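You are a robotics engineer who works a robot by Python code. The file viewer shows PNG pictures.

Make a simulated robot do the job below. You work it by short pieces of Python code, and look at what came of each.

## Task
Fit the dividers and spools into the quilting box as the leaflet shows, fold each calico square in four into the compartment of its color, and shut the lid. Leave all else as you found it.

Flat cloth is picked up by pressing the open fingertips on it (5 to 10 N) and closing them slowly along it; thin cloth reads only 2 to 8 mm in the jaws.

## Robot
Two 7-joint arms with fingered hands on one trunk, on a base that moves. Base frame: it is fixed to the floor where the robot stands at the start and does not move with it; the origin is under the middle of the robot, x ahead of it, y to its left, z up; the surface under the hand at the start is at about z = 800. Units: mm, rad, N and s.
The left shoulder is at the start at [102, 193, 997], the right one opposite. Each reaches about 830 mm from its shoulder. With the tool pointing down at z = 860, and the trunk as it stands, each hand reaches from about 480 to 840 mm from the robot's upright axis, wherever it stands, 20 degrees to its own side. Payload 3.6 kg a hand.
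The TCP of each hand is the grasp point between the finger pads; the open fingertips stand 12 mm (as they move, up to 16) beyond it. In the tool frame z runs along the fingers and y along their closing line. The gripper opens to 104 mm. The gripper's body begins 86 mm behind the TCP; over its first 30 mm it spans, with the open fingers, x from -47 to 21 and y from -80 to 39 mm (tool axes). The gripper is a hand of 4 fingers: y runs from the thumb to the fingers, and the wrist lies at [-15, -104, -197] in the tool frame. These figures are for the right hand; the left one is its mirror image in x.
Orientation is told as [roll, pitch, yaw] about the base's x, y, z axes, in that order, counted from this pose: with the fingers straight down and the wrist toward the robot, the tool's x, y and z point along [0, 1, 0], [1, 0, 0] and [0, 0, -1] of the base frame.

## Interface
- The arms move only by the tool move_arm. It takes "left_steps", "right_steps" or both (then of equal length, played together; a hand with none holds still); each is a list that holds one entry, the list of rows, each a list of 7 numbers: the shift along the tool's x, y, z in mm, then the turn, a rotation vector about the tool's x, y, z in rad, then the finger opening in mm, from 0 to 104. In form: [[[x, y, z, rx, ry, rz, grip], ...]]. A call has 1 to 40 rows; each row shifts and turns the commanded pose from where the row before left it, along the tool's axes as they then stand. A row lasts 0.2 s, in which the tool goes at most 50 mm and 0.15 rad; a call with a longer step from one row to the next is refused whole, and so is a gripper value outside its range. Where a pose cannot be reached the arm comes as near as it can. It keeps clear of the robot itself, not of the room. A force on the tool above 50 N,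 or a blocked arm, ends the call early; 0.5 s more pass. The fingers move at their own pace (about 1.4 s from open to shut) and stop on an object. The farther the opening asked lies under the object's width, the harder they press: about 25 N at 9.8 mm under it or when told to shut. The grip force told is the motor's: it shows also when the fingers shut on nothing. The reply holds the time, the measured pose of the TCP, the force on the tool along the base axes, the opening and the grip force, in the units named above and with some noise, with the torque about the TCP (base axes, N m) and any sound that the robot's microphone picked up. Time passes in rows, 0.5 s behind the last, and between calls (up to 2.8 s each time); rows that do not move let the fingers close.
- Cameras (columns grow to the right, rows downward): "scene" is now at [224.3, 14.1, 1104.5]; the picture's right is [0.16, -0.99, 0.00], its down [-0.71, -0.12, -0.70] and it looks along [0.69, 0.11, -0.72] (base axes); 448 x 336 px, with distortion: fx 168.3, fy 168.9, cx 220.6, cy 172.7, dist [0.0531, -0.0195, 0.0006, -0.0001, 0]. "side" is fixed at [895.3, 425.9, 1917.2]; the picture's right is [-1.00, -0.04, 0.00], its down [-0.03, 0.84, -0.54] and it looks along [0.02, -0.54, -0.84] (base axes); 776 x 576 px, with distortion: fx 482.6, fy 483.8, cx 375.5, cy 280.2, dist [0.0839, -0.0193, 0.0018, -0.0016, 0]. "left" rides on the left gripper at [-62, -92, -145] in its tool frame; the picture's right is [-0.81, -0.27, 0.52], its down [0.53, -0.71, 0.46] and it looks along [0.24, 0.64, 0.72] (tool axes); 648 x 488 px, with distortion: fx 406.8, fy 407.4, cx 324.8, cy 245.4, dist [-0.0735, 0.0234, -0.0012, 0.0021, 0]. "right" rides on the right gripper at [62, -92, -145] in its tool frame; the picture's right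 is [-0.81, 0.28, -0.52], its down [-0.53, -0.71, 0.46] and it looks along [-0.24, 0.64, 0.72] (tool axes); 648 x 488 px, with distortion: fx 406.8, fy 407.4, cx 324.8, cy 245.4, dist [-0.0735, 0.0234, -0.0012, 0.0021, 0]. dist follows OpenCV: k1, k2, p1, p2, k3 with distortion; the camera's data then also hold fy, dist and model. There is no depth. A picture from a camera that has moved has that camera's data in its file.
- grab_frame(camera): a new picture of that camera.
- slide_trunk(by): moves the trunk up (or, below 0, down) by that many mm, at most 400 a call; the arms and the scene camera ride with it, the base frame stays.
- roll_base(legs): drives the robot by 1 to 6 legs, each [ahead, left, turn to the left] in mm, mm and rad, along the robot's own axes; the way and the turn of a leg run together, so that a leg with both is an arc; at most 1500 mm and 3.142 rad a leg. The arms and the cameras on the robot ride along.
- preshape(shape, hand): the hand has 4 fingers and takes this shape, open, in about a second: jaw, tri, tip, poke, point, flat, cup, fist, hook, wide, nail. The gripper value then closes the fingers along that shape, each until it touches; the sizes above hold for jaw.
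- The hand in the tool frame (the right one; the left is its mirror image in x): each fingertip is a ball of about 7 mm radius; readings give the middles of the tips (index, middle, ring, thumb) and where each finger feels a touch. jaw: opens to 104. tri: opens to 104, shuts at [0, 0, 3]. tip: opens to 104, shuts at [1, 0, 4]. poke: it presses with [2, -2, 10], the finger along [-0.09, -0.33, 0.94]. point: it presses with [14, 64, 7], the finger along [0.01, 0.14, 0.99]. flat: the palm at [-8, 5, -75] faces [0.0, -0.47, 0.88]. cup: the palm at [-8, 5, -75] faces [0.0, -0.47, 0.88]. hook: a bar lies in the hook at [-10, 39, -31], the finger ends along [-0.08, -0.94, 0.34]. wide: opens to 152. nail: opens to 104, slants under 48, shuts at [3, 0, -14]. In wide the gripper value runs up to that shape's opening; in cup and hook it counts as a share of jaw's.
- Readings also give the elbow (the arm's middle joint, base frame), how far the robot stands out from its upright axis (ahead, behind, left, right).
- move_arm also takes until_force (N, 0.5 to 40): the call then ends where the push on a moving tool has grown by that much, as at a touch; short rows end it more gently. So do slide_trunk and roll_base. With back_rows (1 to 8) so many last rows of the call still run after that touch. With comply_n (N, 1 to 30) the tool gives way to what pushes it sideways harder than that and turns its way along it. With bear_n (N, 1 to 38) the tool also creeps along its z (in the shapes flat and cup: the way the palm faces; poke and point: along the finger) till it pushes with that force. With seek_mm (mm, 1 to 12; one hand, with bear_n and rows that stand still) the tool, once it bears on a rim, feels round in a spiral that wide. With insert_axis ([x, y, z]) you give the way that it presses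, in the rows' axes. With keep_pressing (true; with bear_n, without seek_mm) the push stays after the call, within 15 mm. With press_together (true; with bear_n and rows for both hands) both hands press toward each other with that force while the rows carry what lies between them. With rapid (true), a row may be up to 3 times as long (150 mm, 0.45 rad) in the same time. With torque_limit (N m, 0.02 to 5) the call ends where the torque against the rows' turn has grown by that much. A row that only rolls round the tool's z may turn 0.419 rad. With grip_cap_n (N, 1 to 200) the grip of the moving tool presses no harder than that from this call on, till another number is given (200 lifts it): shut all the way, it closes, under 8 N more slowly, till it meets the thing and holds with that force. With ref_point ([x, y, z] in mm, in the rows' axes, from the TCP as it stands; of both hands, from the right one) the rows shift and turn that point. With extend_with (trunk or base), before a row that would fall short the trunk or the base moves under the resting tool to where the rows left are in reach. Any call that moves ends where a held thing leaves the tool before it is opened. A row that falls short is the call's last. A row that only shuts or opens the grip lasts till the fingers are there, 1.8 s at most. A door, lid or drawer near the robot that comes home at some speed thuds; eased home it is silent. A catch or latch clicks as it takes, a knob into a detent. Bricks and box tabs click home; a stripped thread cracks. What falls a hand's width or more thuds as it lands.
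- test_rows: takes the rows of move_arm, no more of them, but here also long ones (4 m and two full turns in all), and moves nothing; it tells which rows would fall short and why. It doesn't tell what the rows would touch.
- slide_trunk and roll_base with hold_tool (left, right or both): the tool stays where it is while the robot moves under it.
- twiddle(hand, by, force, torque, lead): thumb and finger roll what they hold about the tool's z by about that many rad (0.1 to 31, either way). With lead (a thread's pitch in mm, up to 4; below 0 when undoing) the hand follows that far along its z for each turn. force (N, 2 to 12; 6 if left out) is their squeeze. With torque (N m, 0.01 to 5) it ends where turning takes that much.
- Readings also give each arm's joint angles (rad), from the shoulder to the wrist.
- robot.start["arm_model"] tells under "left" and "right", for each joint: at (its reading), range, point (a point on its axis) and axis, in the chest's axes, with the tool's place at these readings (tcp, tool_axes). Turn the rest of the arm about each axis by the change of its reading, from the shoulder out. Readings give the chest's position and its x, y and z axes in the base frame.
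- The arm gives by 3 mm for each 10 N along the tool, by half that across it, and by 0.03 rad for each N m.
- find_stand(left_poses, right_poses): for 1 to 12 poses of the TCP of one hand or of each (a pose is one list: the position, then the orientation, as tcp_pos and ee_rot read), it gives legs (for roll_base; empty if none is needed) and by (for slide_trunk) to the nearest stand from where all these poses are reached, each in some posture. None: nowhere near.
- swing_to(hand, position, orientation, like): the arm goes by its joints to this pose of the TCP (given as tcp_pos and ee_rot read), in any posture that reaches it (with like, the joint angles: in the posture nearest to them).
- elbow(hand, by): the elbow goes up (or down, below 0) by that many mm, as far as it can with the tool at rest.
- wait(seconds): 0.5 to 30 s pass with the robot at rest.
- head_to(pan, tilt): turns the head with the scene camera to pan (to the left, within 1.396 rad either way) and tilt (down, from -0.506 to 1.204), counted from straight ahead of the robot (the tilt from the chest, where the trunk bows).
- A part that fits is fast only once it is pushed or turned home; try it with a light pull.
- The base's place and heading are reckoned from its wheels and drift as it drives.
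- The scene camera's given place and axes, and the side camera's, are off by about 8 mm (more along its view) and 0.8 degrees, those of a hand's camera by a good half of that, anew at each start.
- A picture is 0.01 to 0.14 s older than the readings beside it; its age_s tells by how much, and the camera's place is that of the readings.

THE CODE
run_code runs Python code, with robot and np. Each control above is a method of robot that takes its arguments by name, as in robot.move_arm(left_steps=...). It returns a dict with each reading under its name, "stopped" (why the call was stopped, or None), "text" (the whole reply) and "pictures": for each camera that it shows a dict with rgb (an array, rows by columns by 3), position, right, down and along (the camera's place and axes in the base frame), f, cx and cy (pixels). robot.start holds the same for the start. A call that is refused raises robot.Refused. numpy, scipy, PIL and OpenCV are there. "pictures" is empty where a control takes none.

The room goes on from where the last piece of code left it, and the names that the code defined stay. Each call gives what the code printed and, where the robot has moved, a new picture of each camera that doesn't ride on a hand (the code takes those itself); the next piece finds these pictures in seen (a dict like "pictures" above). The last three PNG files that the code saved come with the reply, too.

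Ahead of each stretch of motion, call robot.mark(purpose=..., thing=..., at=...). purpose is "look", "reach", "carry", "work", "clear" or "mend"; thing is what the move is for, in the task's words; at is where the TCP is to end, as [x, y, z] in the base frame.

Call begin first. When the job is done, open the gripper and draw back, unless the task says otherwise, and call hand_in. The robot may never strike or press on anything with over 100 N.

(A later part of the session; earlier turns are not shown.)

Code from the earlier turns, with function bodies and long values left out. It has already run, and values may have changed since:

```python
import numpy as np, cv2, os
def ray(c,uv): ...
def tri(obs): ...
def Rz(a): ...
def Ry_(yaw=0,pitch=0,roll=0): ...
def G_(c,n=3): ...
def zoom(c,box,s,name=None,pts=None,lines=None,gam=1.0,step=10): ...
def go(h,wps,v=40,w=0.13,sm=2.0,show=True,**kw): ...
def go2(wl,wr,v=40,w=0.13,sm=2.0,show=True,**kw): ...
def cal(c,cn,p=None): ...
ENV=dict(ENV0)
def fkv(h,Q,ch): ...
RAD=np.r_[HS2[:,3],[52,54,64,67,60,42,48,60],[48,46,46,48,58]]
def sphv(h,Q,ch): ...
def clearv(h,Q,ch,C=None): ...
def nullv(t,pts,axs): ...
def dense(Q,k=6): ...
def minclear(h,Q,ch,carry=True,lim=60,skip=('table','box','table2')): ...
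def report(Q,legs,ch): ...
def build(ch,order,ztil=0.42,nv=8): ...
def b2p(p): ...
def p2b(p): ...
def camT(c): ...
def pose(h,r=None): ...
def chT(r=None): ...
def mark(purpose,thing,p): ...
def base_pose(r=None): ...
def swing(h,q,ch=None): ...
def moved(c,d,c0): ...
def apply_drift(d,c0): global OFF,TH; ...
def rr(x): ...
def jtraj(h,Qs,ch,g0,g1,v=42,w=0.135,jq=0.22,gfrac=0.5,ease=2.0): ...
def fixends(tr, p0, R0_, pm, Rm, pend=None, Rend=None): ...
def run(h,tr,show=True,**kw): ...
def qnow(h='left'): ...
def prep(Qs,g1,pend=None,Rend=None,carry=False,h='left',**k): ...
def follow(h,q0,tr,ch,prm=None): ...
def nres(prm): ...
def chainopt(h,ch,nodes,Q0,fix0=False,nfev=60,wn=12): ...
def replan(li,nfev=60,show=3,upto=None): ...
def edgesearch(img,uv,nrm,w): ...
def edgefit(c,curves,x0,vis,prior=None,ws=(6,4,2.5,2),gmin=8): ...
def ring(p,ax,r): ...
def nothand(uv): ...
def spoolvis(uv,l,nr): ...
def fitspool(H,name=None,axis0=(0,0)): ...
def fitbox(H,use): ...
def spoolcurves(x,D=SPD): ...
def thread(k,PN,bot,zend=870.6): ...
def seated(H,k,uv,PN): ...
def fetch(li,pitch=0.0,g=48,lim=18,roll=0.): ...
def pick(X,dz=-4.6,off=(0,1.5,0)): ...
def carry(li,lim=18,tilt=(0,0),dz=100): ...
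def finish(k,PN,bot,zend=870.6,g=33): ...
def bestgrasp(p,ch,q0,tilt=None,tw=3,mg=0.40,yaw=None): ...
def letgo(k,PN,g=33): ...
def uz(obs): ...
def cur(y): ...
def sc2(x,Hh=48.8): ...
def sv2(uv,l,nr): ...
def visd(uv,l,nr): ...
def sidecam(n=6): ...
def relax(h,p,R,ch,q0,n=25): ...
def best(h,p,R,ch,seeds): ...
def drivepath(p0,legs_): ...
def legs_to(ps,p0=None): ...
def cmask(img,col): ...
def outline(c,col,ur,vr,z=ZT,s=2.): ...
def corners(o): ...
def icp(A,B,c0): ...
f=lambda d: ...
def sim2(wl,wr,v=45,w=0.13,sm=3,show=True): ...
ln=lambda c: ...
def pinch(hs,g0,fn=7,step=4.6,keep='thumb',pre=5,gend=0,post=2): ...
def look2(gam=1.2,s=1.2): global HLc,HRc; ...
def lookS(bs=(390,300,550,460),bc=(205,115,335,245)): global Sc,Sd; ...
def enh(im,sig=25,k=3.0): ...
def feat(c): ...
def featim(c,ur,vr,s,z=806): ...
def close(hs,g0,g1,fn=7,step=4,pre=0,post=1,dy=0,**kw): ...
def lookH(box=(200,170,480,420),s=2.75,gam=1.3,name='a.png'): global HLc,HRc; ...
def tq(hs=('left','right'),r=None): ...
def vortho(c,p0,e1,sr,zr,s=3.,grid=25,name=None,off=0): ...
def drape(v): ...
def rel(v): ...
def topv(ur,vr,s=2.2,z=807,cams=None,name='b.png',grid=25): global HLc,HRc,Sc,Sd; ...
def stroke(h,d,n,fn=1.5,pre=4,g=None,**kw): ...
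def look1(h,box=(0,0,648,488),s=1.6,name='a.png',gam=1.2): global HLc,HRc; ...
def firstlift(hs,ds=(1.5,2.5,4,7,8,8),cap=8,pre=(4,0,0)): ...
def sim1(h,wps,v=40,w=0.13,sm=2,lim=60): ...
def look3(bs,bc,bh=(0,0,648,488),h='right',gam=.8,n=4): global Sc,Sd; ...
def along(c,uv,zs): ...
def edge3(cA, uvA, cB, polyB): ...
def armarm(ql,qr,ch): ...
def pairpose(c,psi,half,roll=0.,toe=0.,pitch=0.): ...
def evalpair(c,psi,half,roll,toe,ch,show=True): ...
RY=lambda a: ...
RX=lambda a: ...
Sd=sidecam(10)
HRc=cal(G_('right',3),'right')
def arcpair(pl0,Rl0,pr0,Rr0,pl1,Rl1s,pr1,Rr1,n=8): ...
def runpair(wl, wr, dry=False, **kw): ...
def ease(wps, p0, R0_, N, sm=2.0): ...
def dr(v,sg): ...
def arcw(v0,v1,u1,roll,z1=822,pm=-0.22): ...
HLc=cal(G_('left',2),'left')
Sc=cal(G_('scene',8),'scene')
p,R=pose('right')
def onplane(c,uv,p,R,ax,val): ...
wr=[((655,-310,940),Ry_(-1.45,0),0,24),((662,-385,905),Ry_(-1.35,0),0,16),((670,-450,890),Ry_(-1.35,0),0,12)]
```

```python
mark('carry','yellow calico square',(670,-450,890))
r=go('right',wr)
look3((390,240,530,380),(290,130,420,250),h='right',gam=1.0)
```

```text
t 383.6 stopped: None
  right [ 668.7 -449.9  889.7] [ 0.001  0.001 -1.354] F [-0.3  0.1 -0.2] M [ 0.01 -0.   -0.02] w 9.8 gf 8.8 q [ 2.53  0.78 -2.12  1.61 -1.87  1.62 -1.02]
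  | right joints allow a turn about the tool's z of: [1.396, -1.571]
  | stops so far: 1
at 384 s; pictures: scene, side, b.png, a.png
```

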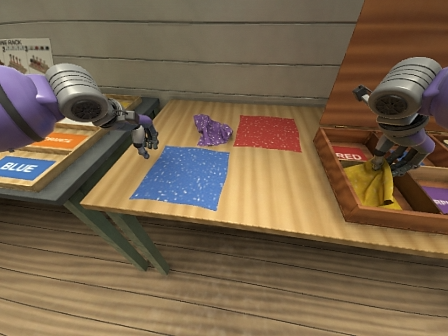

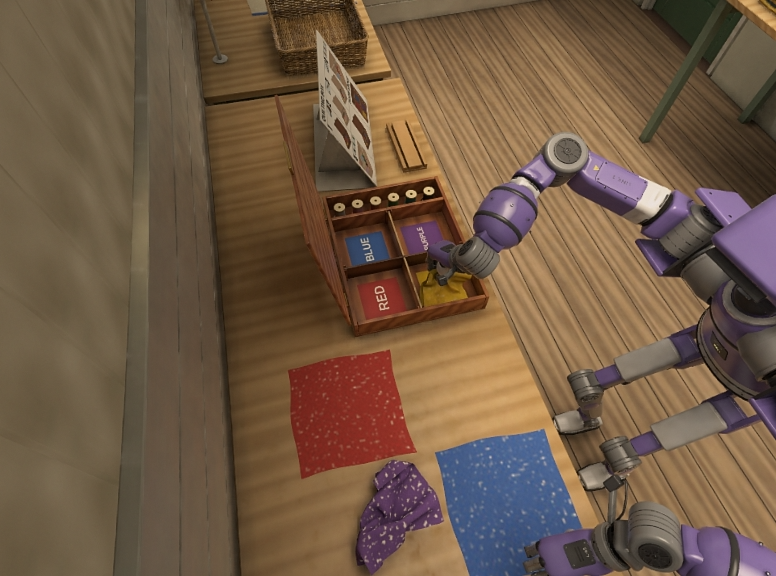

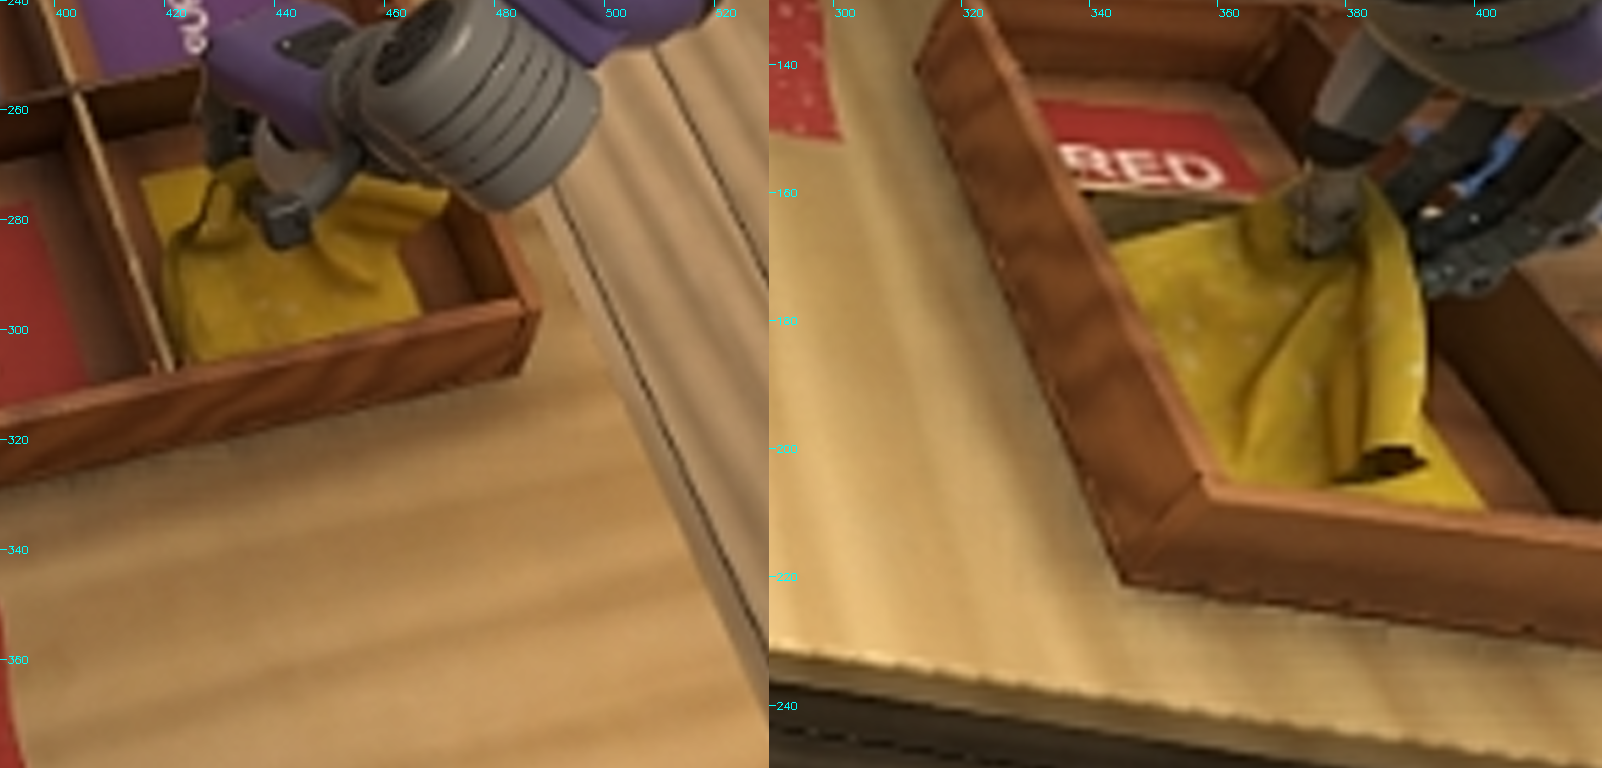

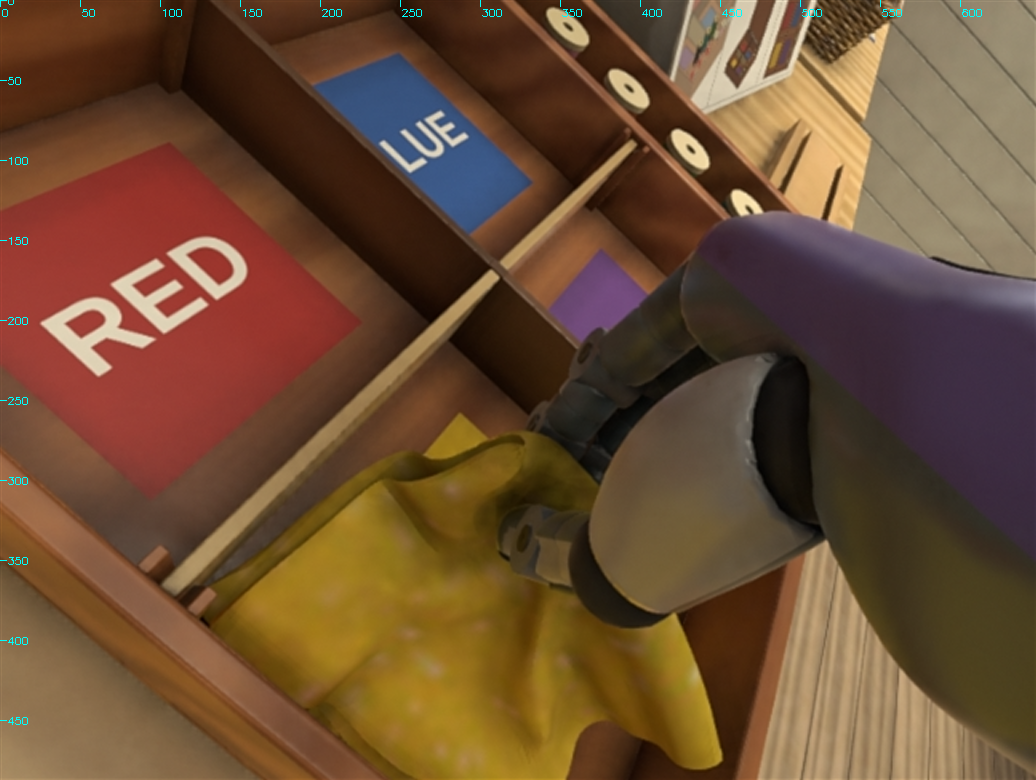

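```python
mark('carry','yellow calico square',(668,-492,848))
wr=[((669,-478,872),Ry_(-1.38,0),0,10),((668,-492,848),Ry_(-1.42,0),0,8)]
r=go('right',wr,until_force=4)
look3((390,240,530,380),(290,130,420,250),h='right',gam=1.0)
```

```text
t 387.2 stopped: None
  right [ 666.8 -493.6  847.8] [-0.002 -0.002 -1.417] F [ 0.1 -0.5  0. ] M [ 0.02  0.02 -0.01] w 9.8 gf 8.5 q [ 2.45  0.83 -2.15  1.54 -1.92  1.55 -1.01]
  | right joints allow a turn about the tool's z of: [1.396, -1.571]
  | stops so far: 1
at 387 s; pictures: scene, side, b.png, a.png
```

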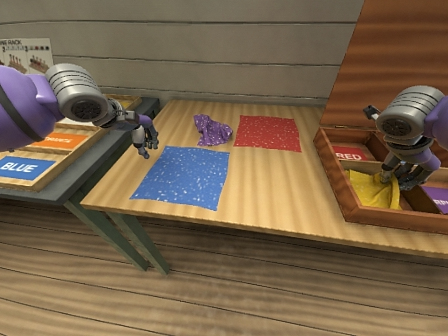

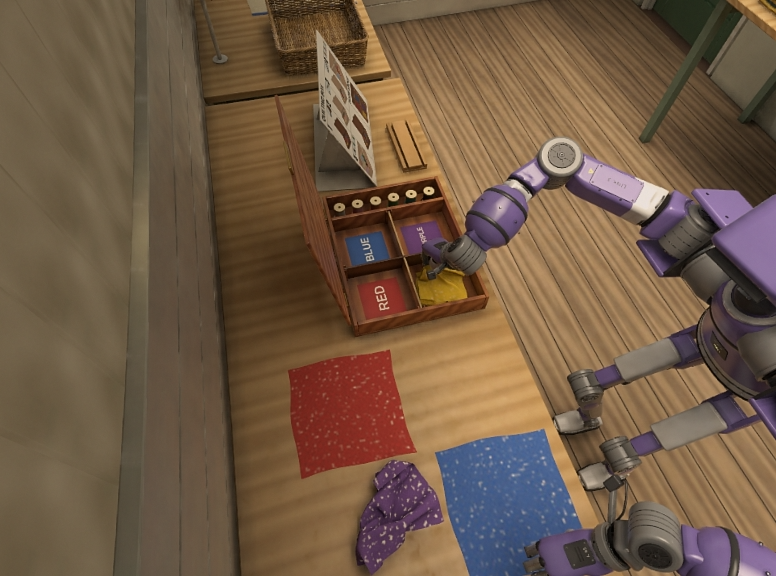

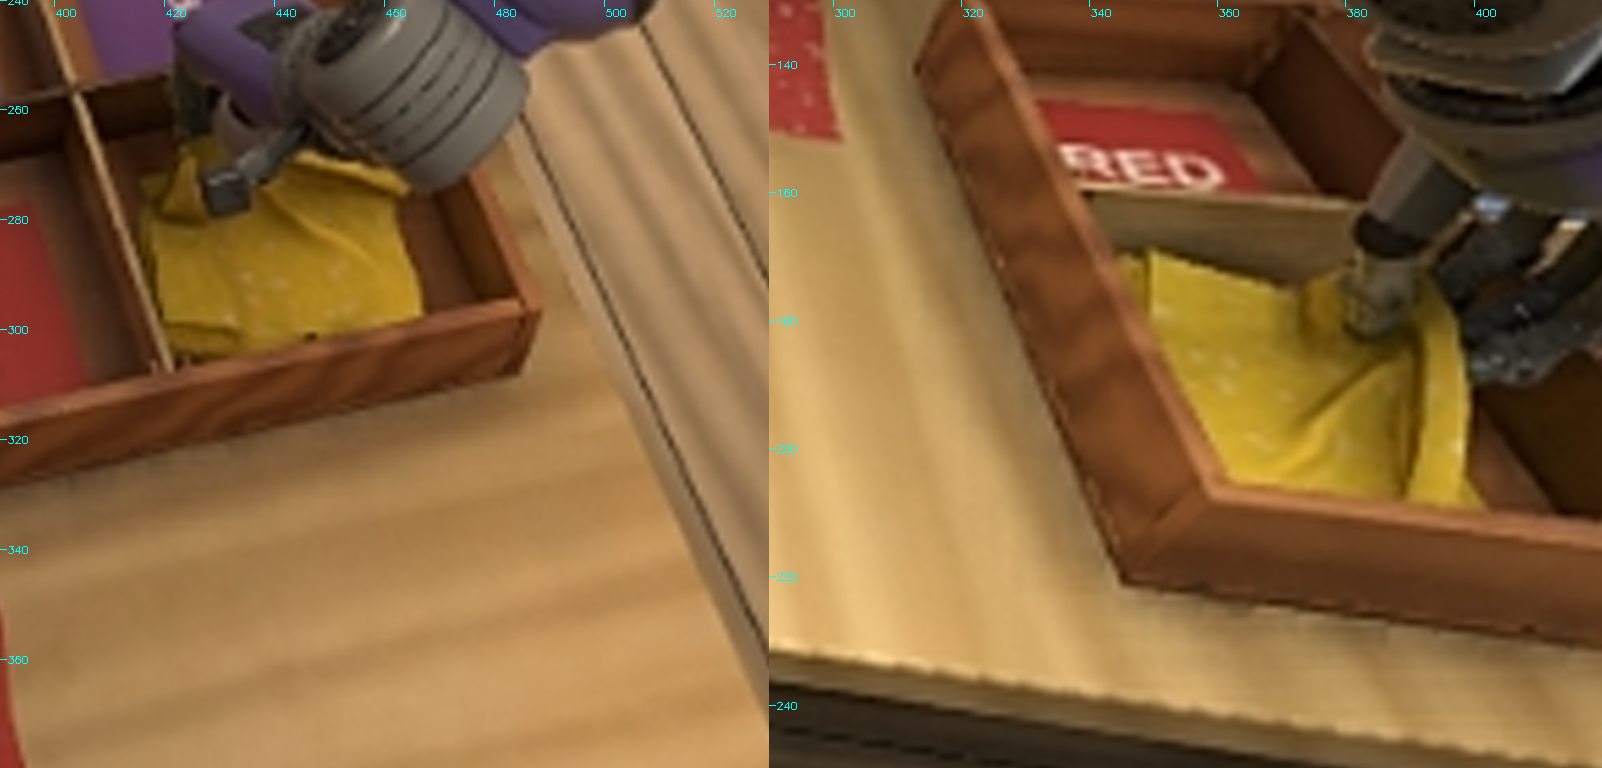

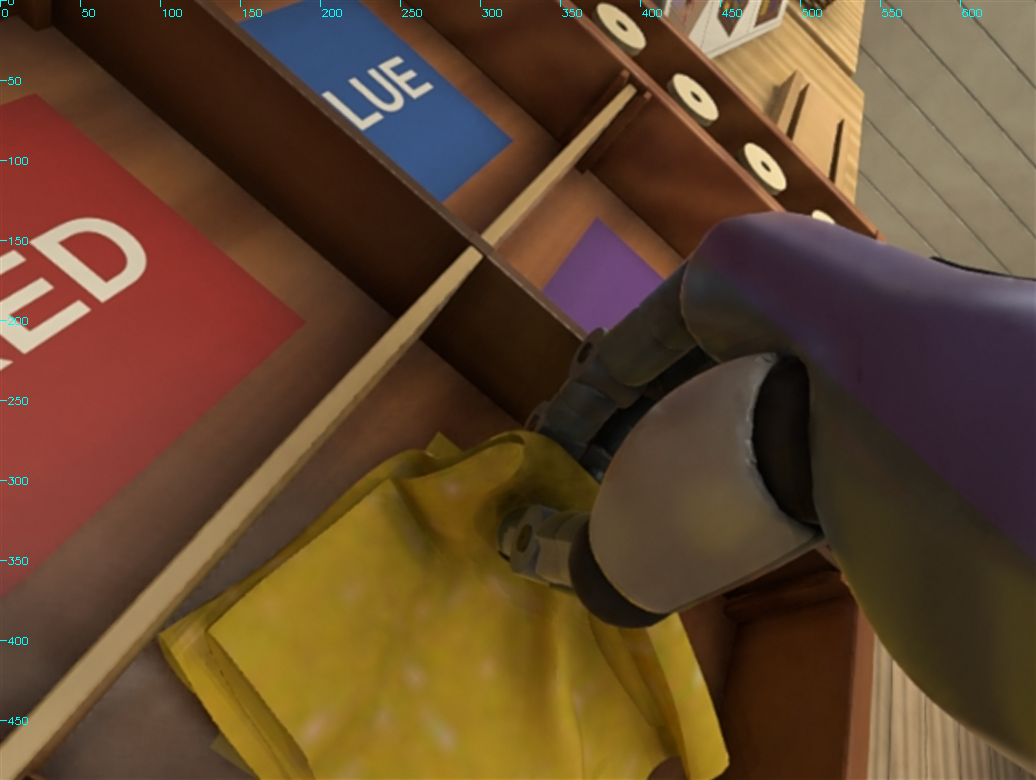

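```python
mark('clear','yellow calico square',(660,-470,930))
wr=[((668,-492,850),None,22,0.8),((668,-492,856),None,30,3),((668,-494,885),None,32,12),((660,-480,930),None,32,24)]
r=go('right',wr)
look3((390,240,530,380),(290,130,420,250),h='right',gam=1.0)
```

```text
t 390.3 stopped: None
  right [ 659.  -480.9  930.9] [-0.002 -0.002 -1.417] F [ 0.   0.5 -0.2] M [-0.01  0.02  0.02] w 30.7 gf 0.1 q [ 2.62  0.84 -2.12  1.59 -1.83  1.7  -1.08]
  | right joints allow a turn about the tool's z of: [1.396, -1.571]
  | stops so far: 1
at 390 s; pictures: scene, side, b.png, a.png
```

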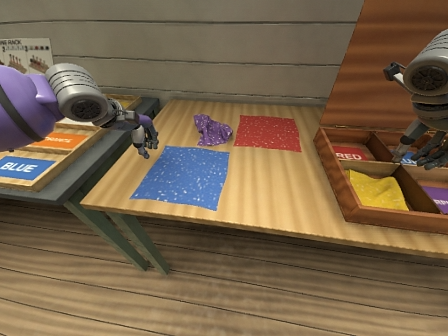

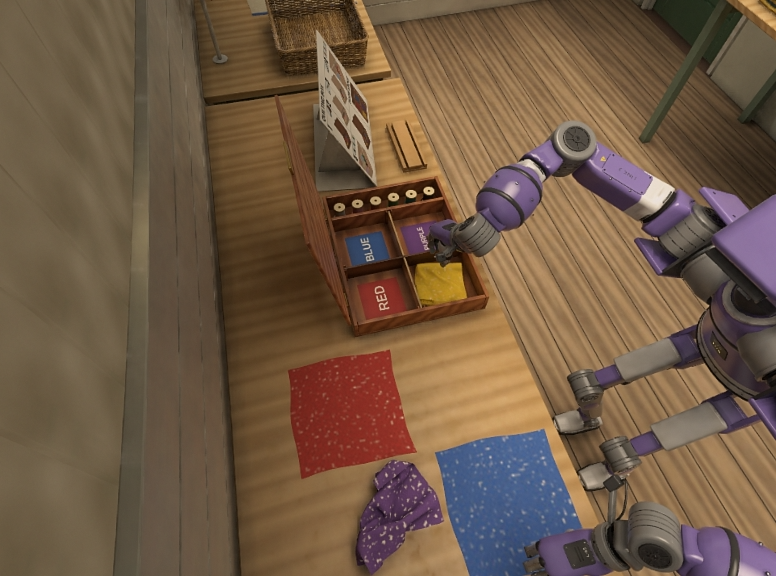

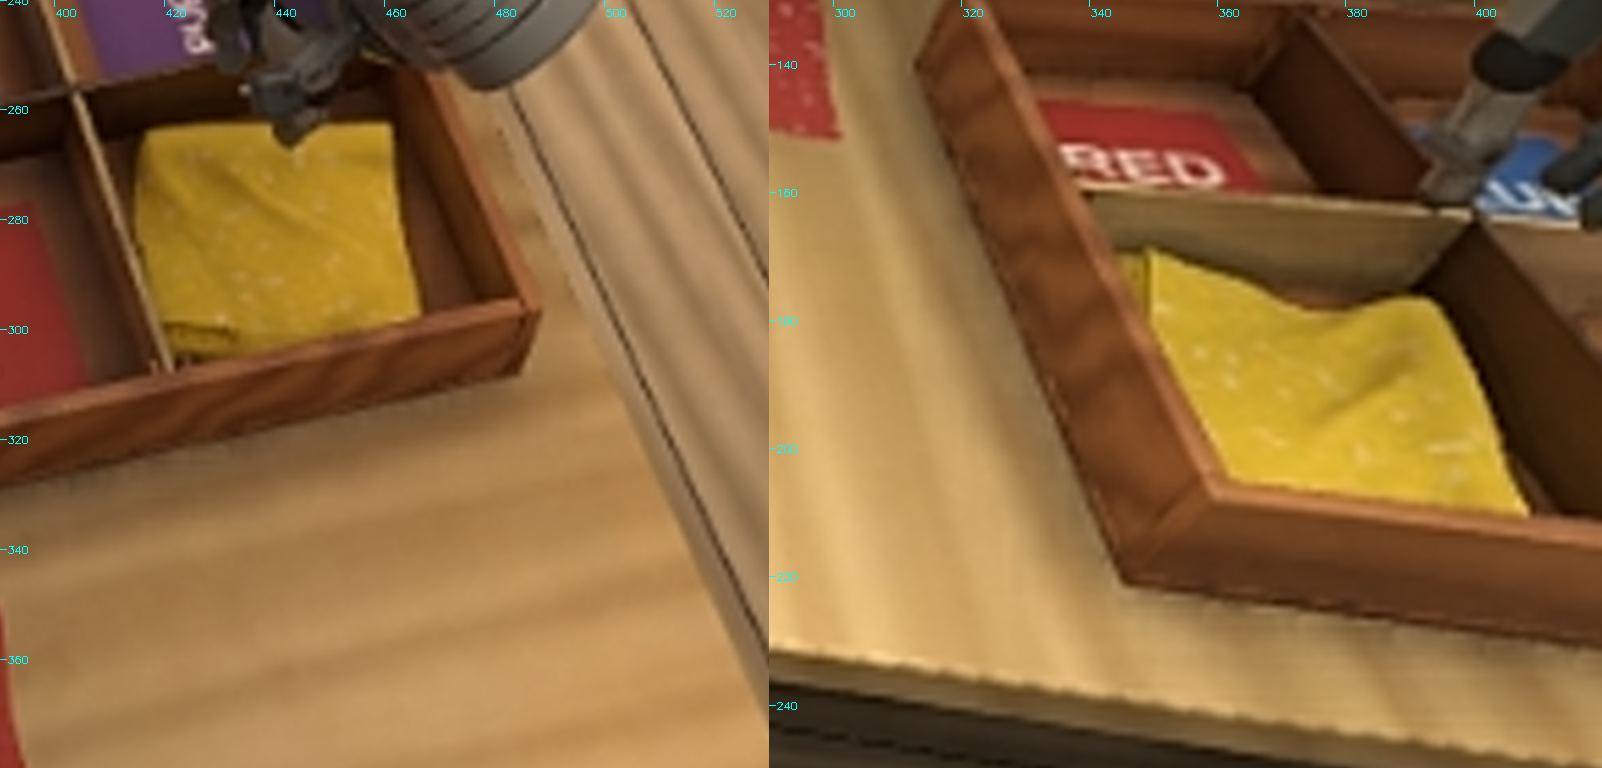

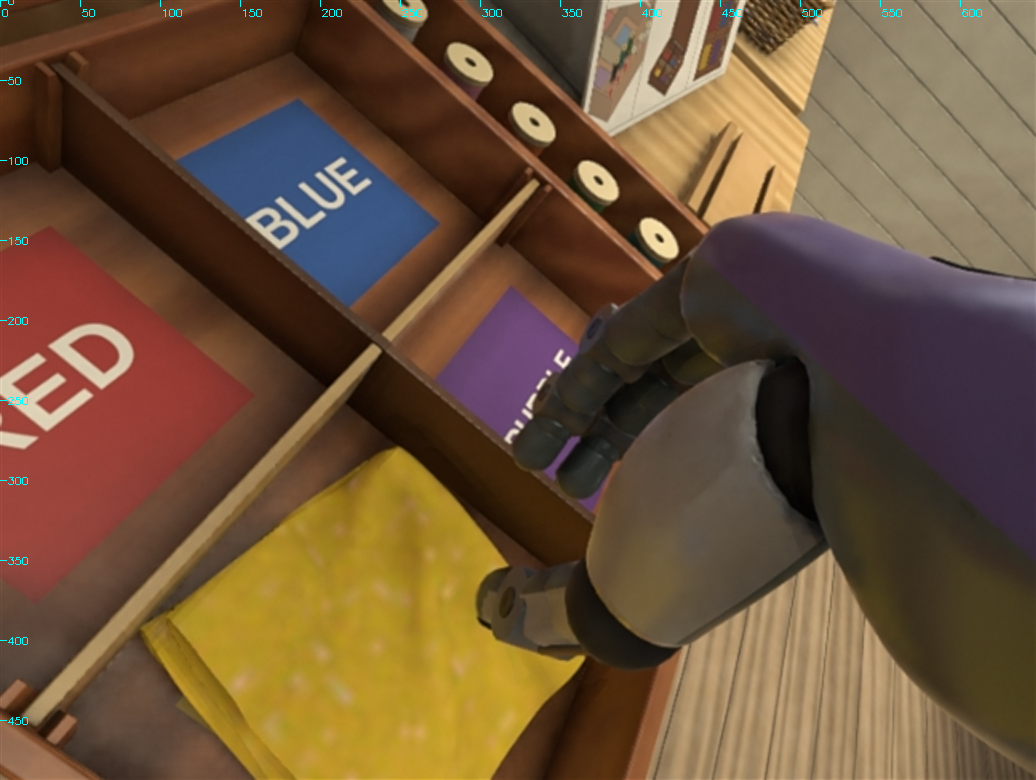

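```python
topv((510,820),(-90,230),s=2.2,z=805)
for c in (Sd,Sc):
    o=outline(c,'blue',(510,820),(-90,230));print(corners(o))
    for v in (-30,20,70,120,165):
        k=o[np.abs(o[:,1]-v)<1];print('  v',v,k[:,0].min(),k[:,0].max(),(k[:,0].min()+k[:,0].max())/2)
    k=o[np.abs(o[:,0]-662)<1];print('  u662',k[:,1].min(),k[:,1].max())
```

```text
{'FL': array([790., 170.]), 'FR': array([784.5, -57.5]), 'NL': array([547., 142.]), 'NR': array([537. , -50.5])}
  v -30 538.0 786.0 662.0
  v 20 543.0 790.0 666.5
  v 70 543.0 796.0 669.5
  v 120 550.0 792.0 671.0
  v 165 670.0 790.0 730.0
  u662 -61.0 168.5
{'FL': array([788. , 188.5]), 'FR': array([782. , -54.5]), 'NL': array([542.5, 195.5]), 'NR': array([534.5, -48. ])}
  v -30 537.0 783.0 660.0
  v 20 543.0 788.5 665.75
  v 70 543.0 794.0 668.5
  v 120 548.0 790.0 669.0
  v 165 544.0 789.0 666.5
  u662 -60.5 192.5
at 390 s; pictures: b.png
```

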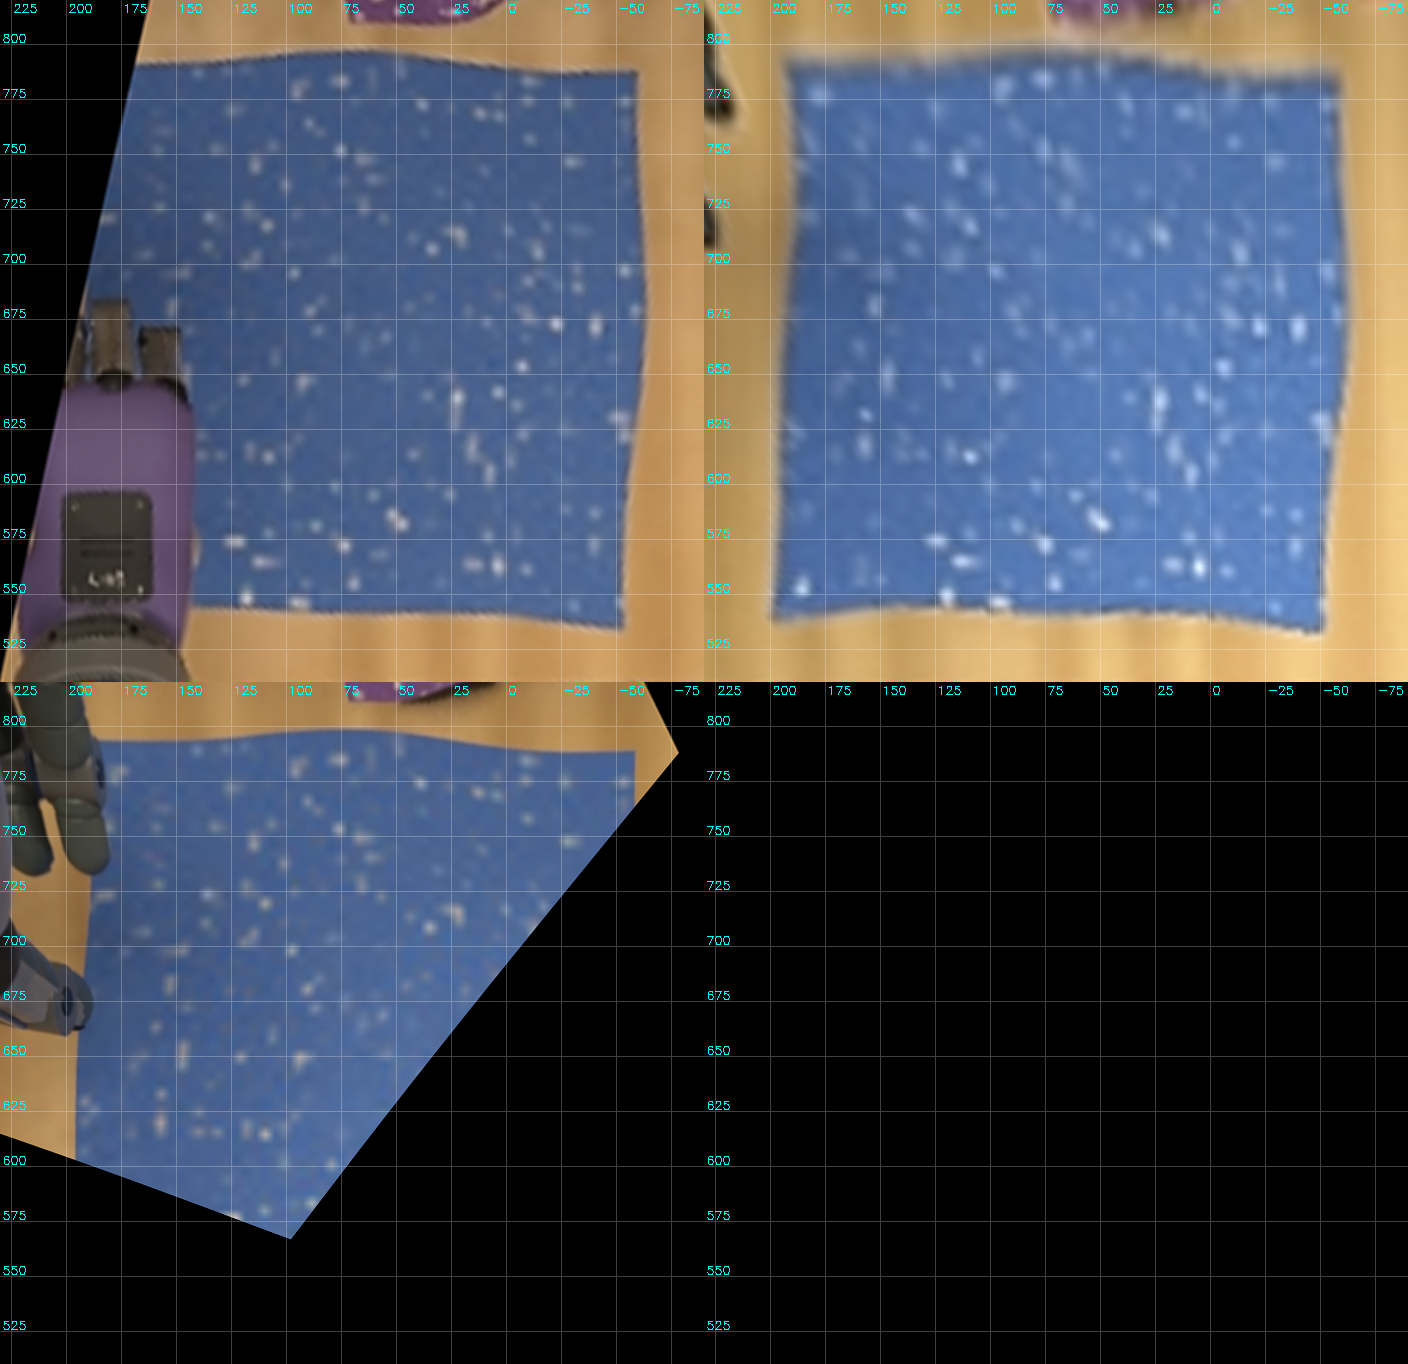

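```python
R0f=Ry_(-0.025,0)
wl=[((666,169,860),R0f,30,3),((667,169,820),R0f,30,6)]
wr=[((650,-300,925),Ry_(-0.8,0),32,45),((660,-45,865),R0f,30,45),((661.5,-36,840),R0f,30,16),((661.5,-36,820),R0f,30,8)]
o=sim2(wl,wr,v=45,sm=2)
```

```text
left 18 rows {'table': (42, 17, 1), 'marg': 0.6} err 0.0 [ 2.13  1.15 -1.76  1.86  0.99 -0.92  0.92]
right 18 rows {'table': (42, 17, 1), 'marg': 0.32} err 0.0 [ 2.3   0.09 -1.97  1.58 -2.11  1.19 -1.43]
arm-arm 25 ['every row is in reach', 'left fingertips at the last pose, as now bent (base frame): [[601.0, 333.0, 814.0], [596.0, 349.0, 814.0], [593.0, 366.0, 818.0], [556.0, 327.0, 815.0]]', 'right fingertips at the last pose, as now bent (base frame): [[652.0, 144.0, 815.0], [657.0, 128.0, 815.0], [661.0, 111.0, 819.0], [609.0, 127.0, 816.0]]']
at 390 s; pictures: scene, side
```

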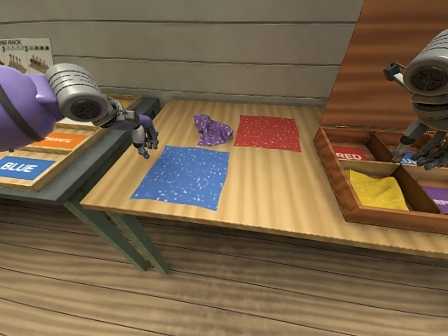

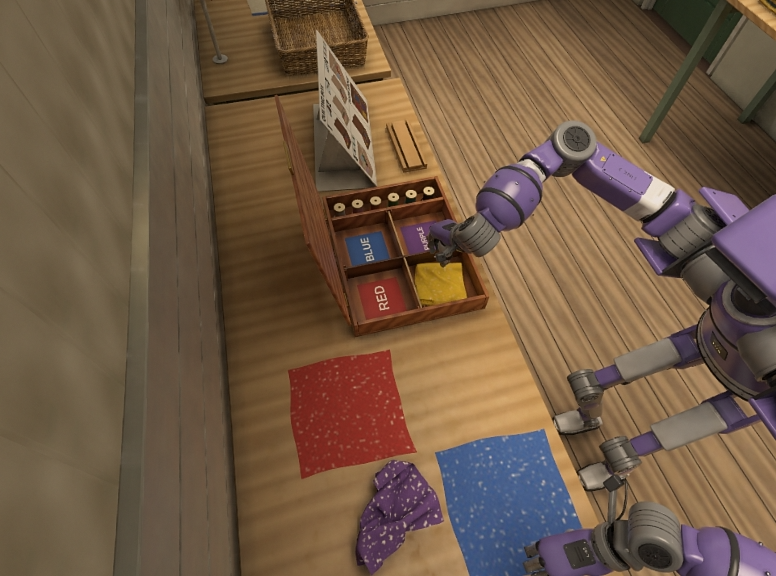

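```python
mark('reach','blue calico square',(661.5,-36,820))
r=go2(wl,wr,v=45,sm=2)
topv((510,820),(-90,230),s=2.2,z=805);lookH()
```

```text
t 394.2 stopped: None
  left [664.9 169.4 819.3] [-0.001  0.003 -0.019] F [-0.9  0.1 -0.7] M [-0.02  0.03  0.02] w 31.1 gf 0.1 q [ 2.11  1.16 -1.74  1.87  0.99 -0.92  0.92]
  right [660.5 -35.9 818.6] [ 0.001 -0.001 -0.027] F [ 0.8  0.8 -0.1] M [-0.01 -0.01 -0.04] w 30.3 gf 0.0 q [ 2.31  0.09 -1.98  1.58 -2.11  1.19 -1.42]
  | left joints allow a turn about the tool's z of: [2.618, -2.618]
  | right joints allow a turn about the tool's z of: [1.222, -0.873]
  | stops so far: 1
at 394 s; pictures: scene, side, b.png, a.png
```

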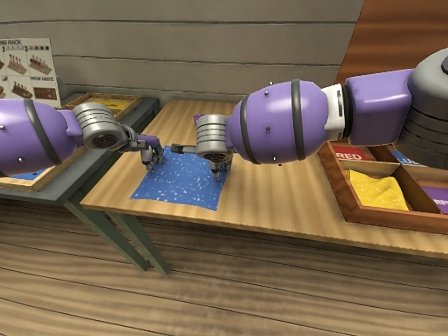

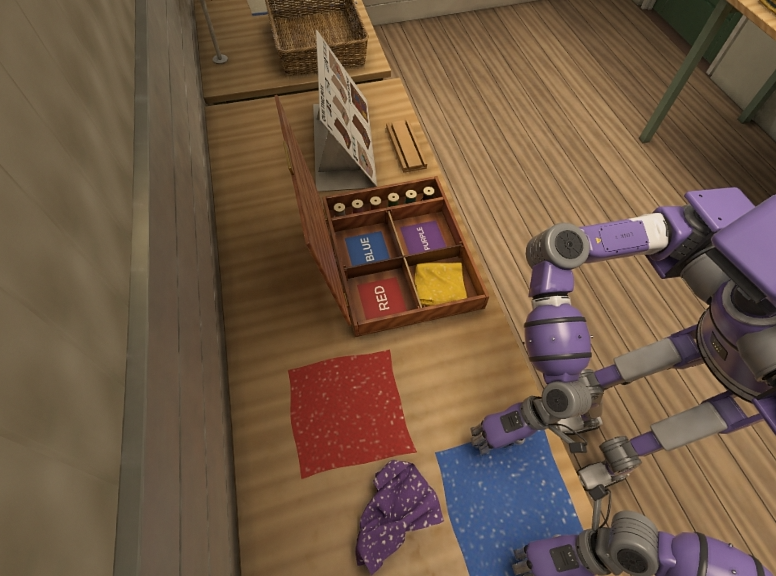

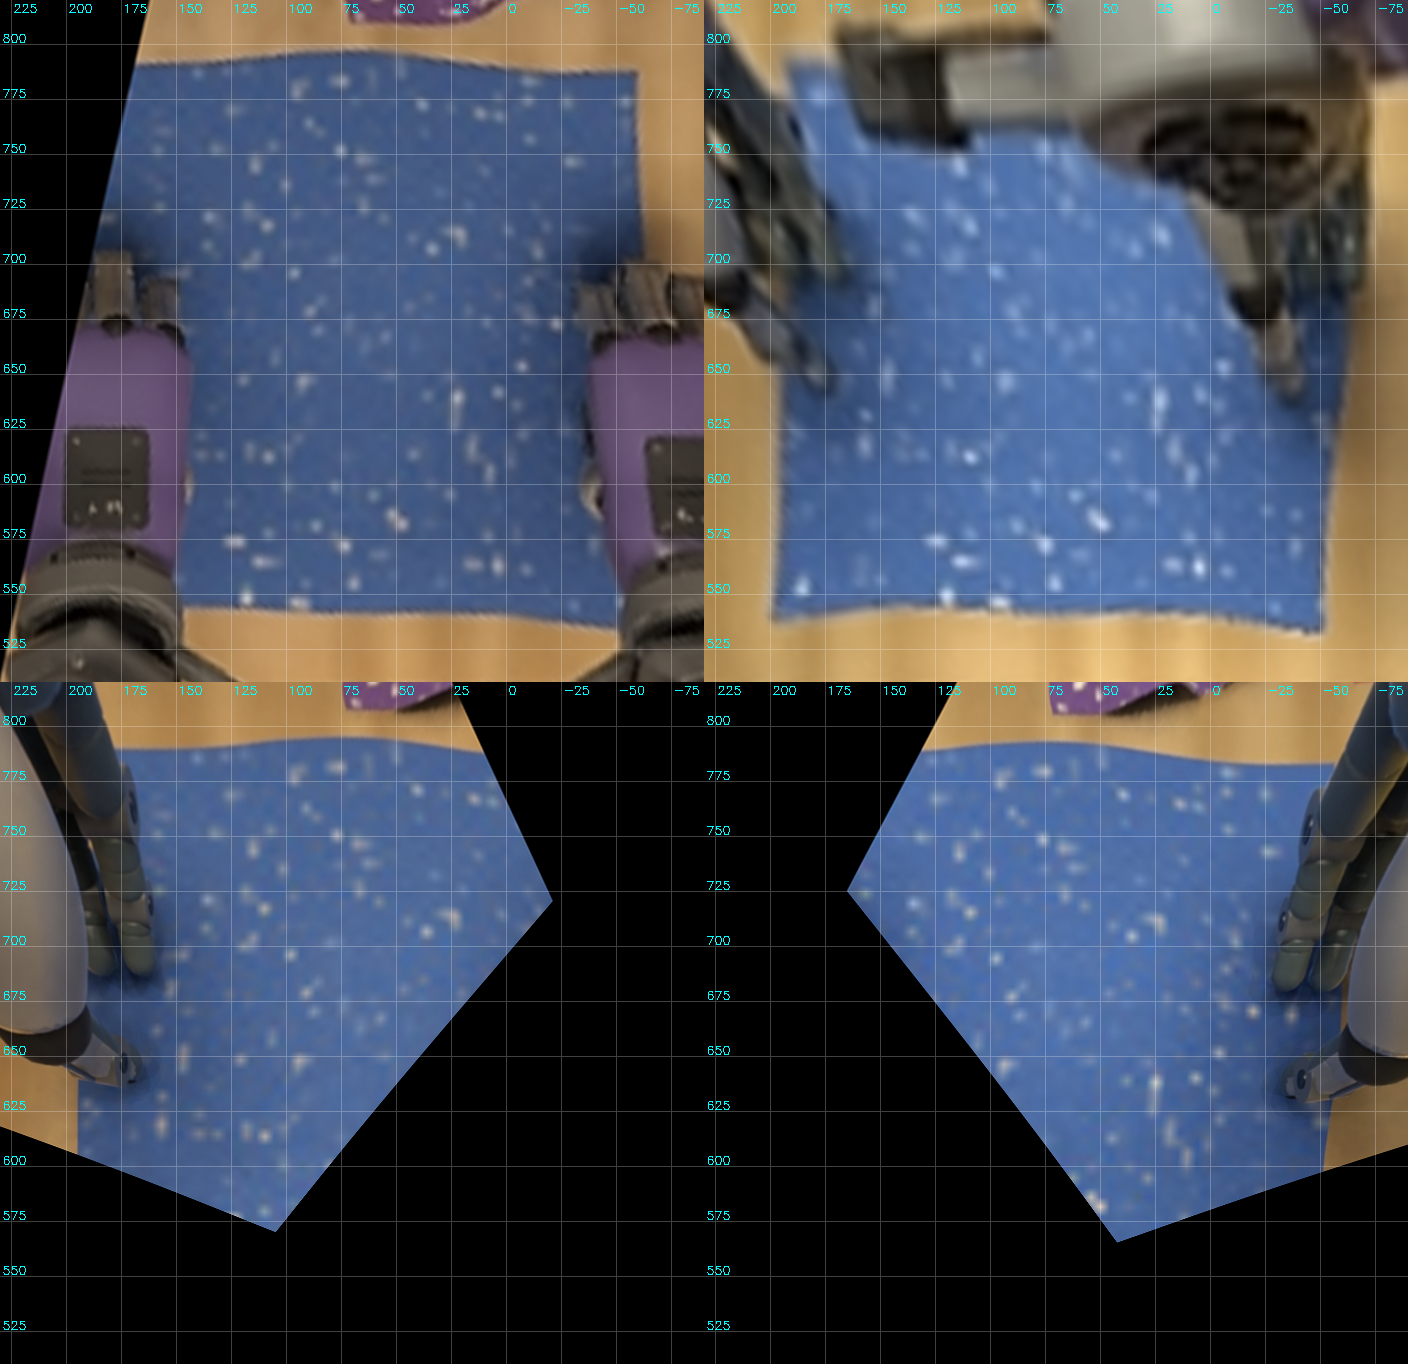

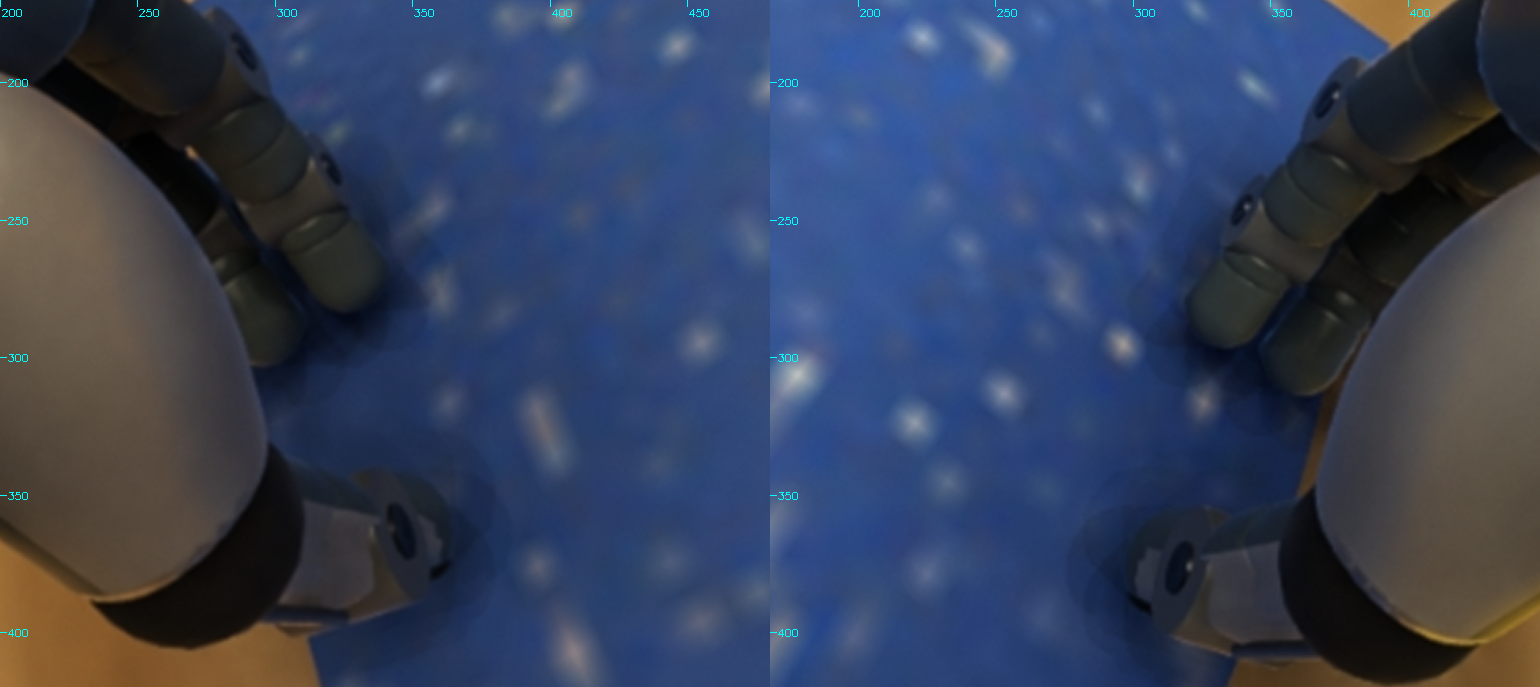

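```python
mark('work','blue calico square',(661.5,-36,812))
r=close(['left','right'],30,8,fn=6.5,step=3.7,pre=4,keep_pressing=True,grip_cap_n=8)
topv((510,820),(-90,230),s=2.2,z=805);lookH(gam=.8)
```

```text
t 397.5 stopped: None
  left [664.1 168.7 810.5] [-0.004 -0.005 -0.02 ] F [ 0.8 -0.4  6.9] M [-0.04 -0.06  0.04] w 14.8 gf 7.8 q [ 2.09  1.16 -1.74  1.86  0.96 -0.9   0.94]
  right [660.9 -37.3 811.2] [ 0.003 -0.005 -0.028] F [2.2 0.3 7.2] M [ 0.03 -0.05  0.  ] w 8.6 gf 5.9 q [ 2.29  0.08 -1.99  1.57 -2.13  1.18 -1.41]
  | left joints allow a turn about the tool's z of: [2.443, -2.618]
  | right joints allow a turn about the tool's z of: [1.396, -0.873]
  | stops so far: 1
  tips left [[-6.0, 10.7, 3.1], [10.4, 11.9, 1.1], [27.5, 10.1, 0.0], [-0.4, -6.1, 0.1]] mean F [0.93, 0.18, 4.79]
  tips right [[5.9, 7.3, 2.9], [-11.1, 10.3, 1.8], [-28.3, 8.3, 0.3], [1.8, -3.7, 0.1]] mean F [0.85, 0.21, 4.66]
at 398 s; pictures: scene, side, b.png, a.png
```

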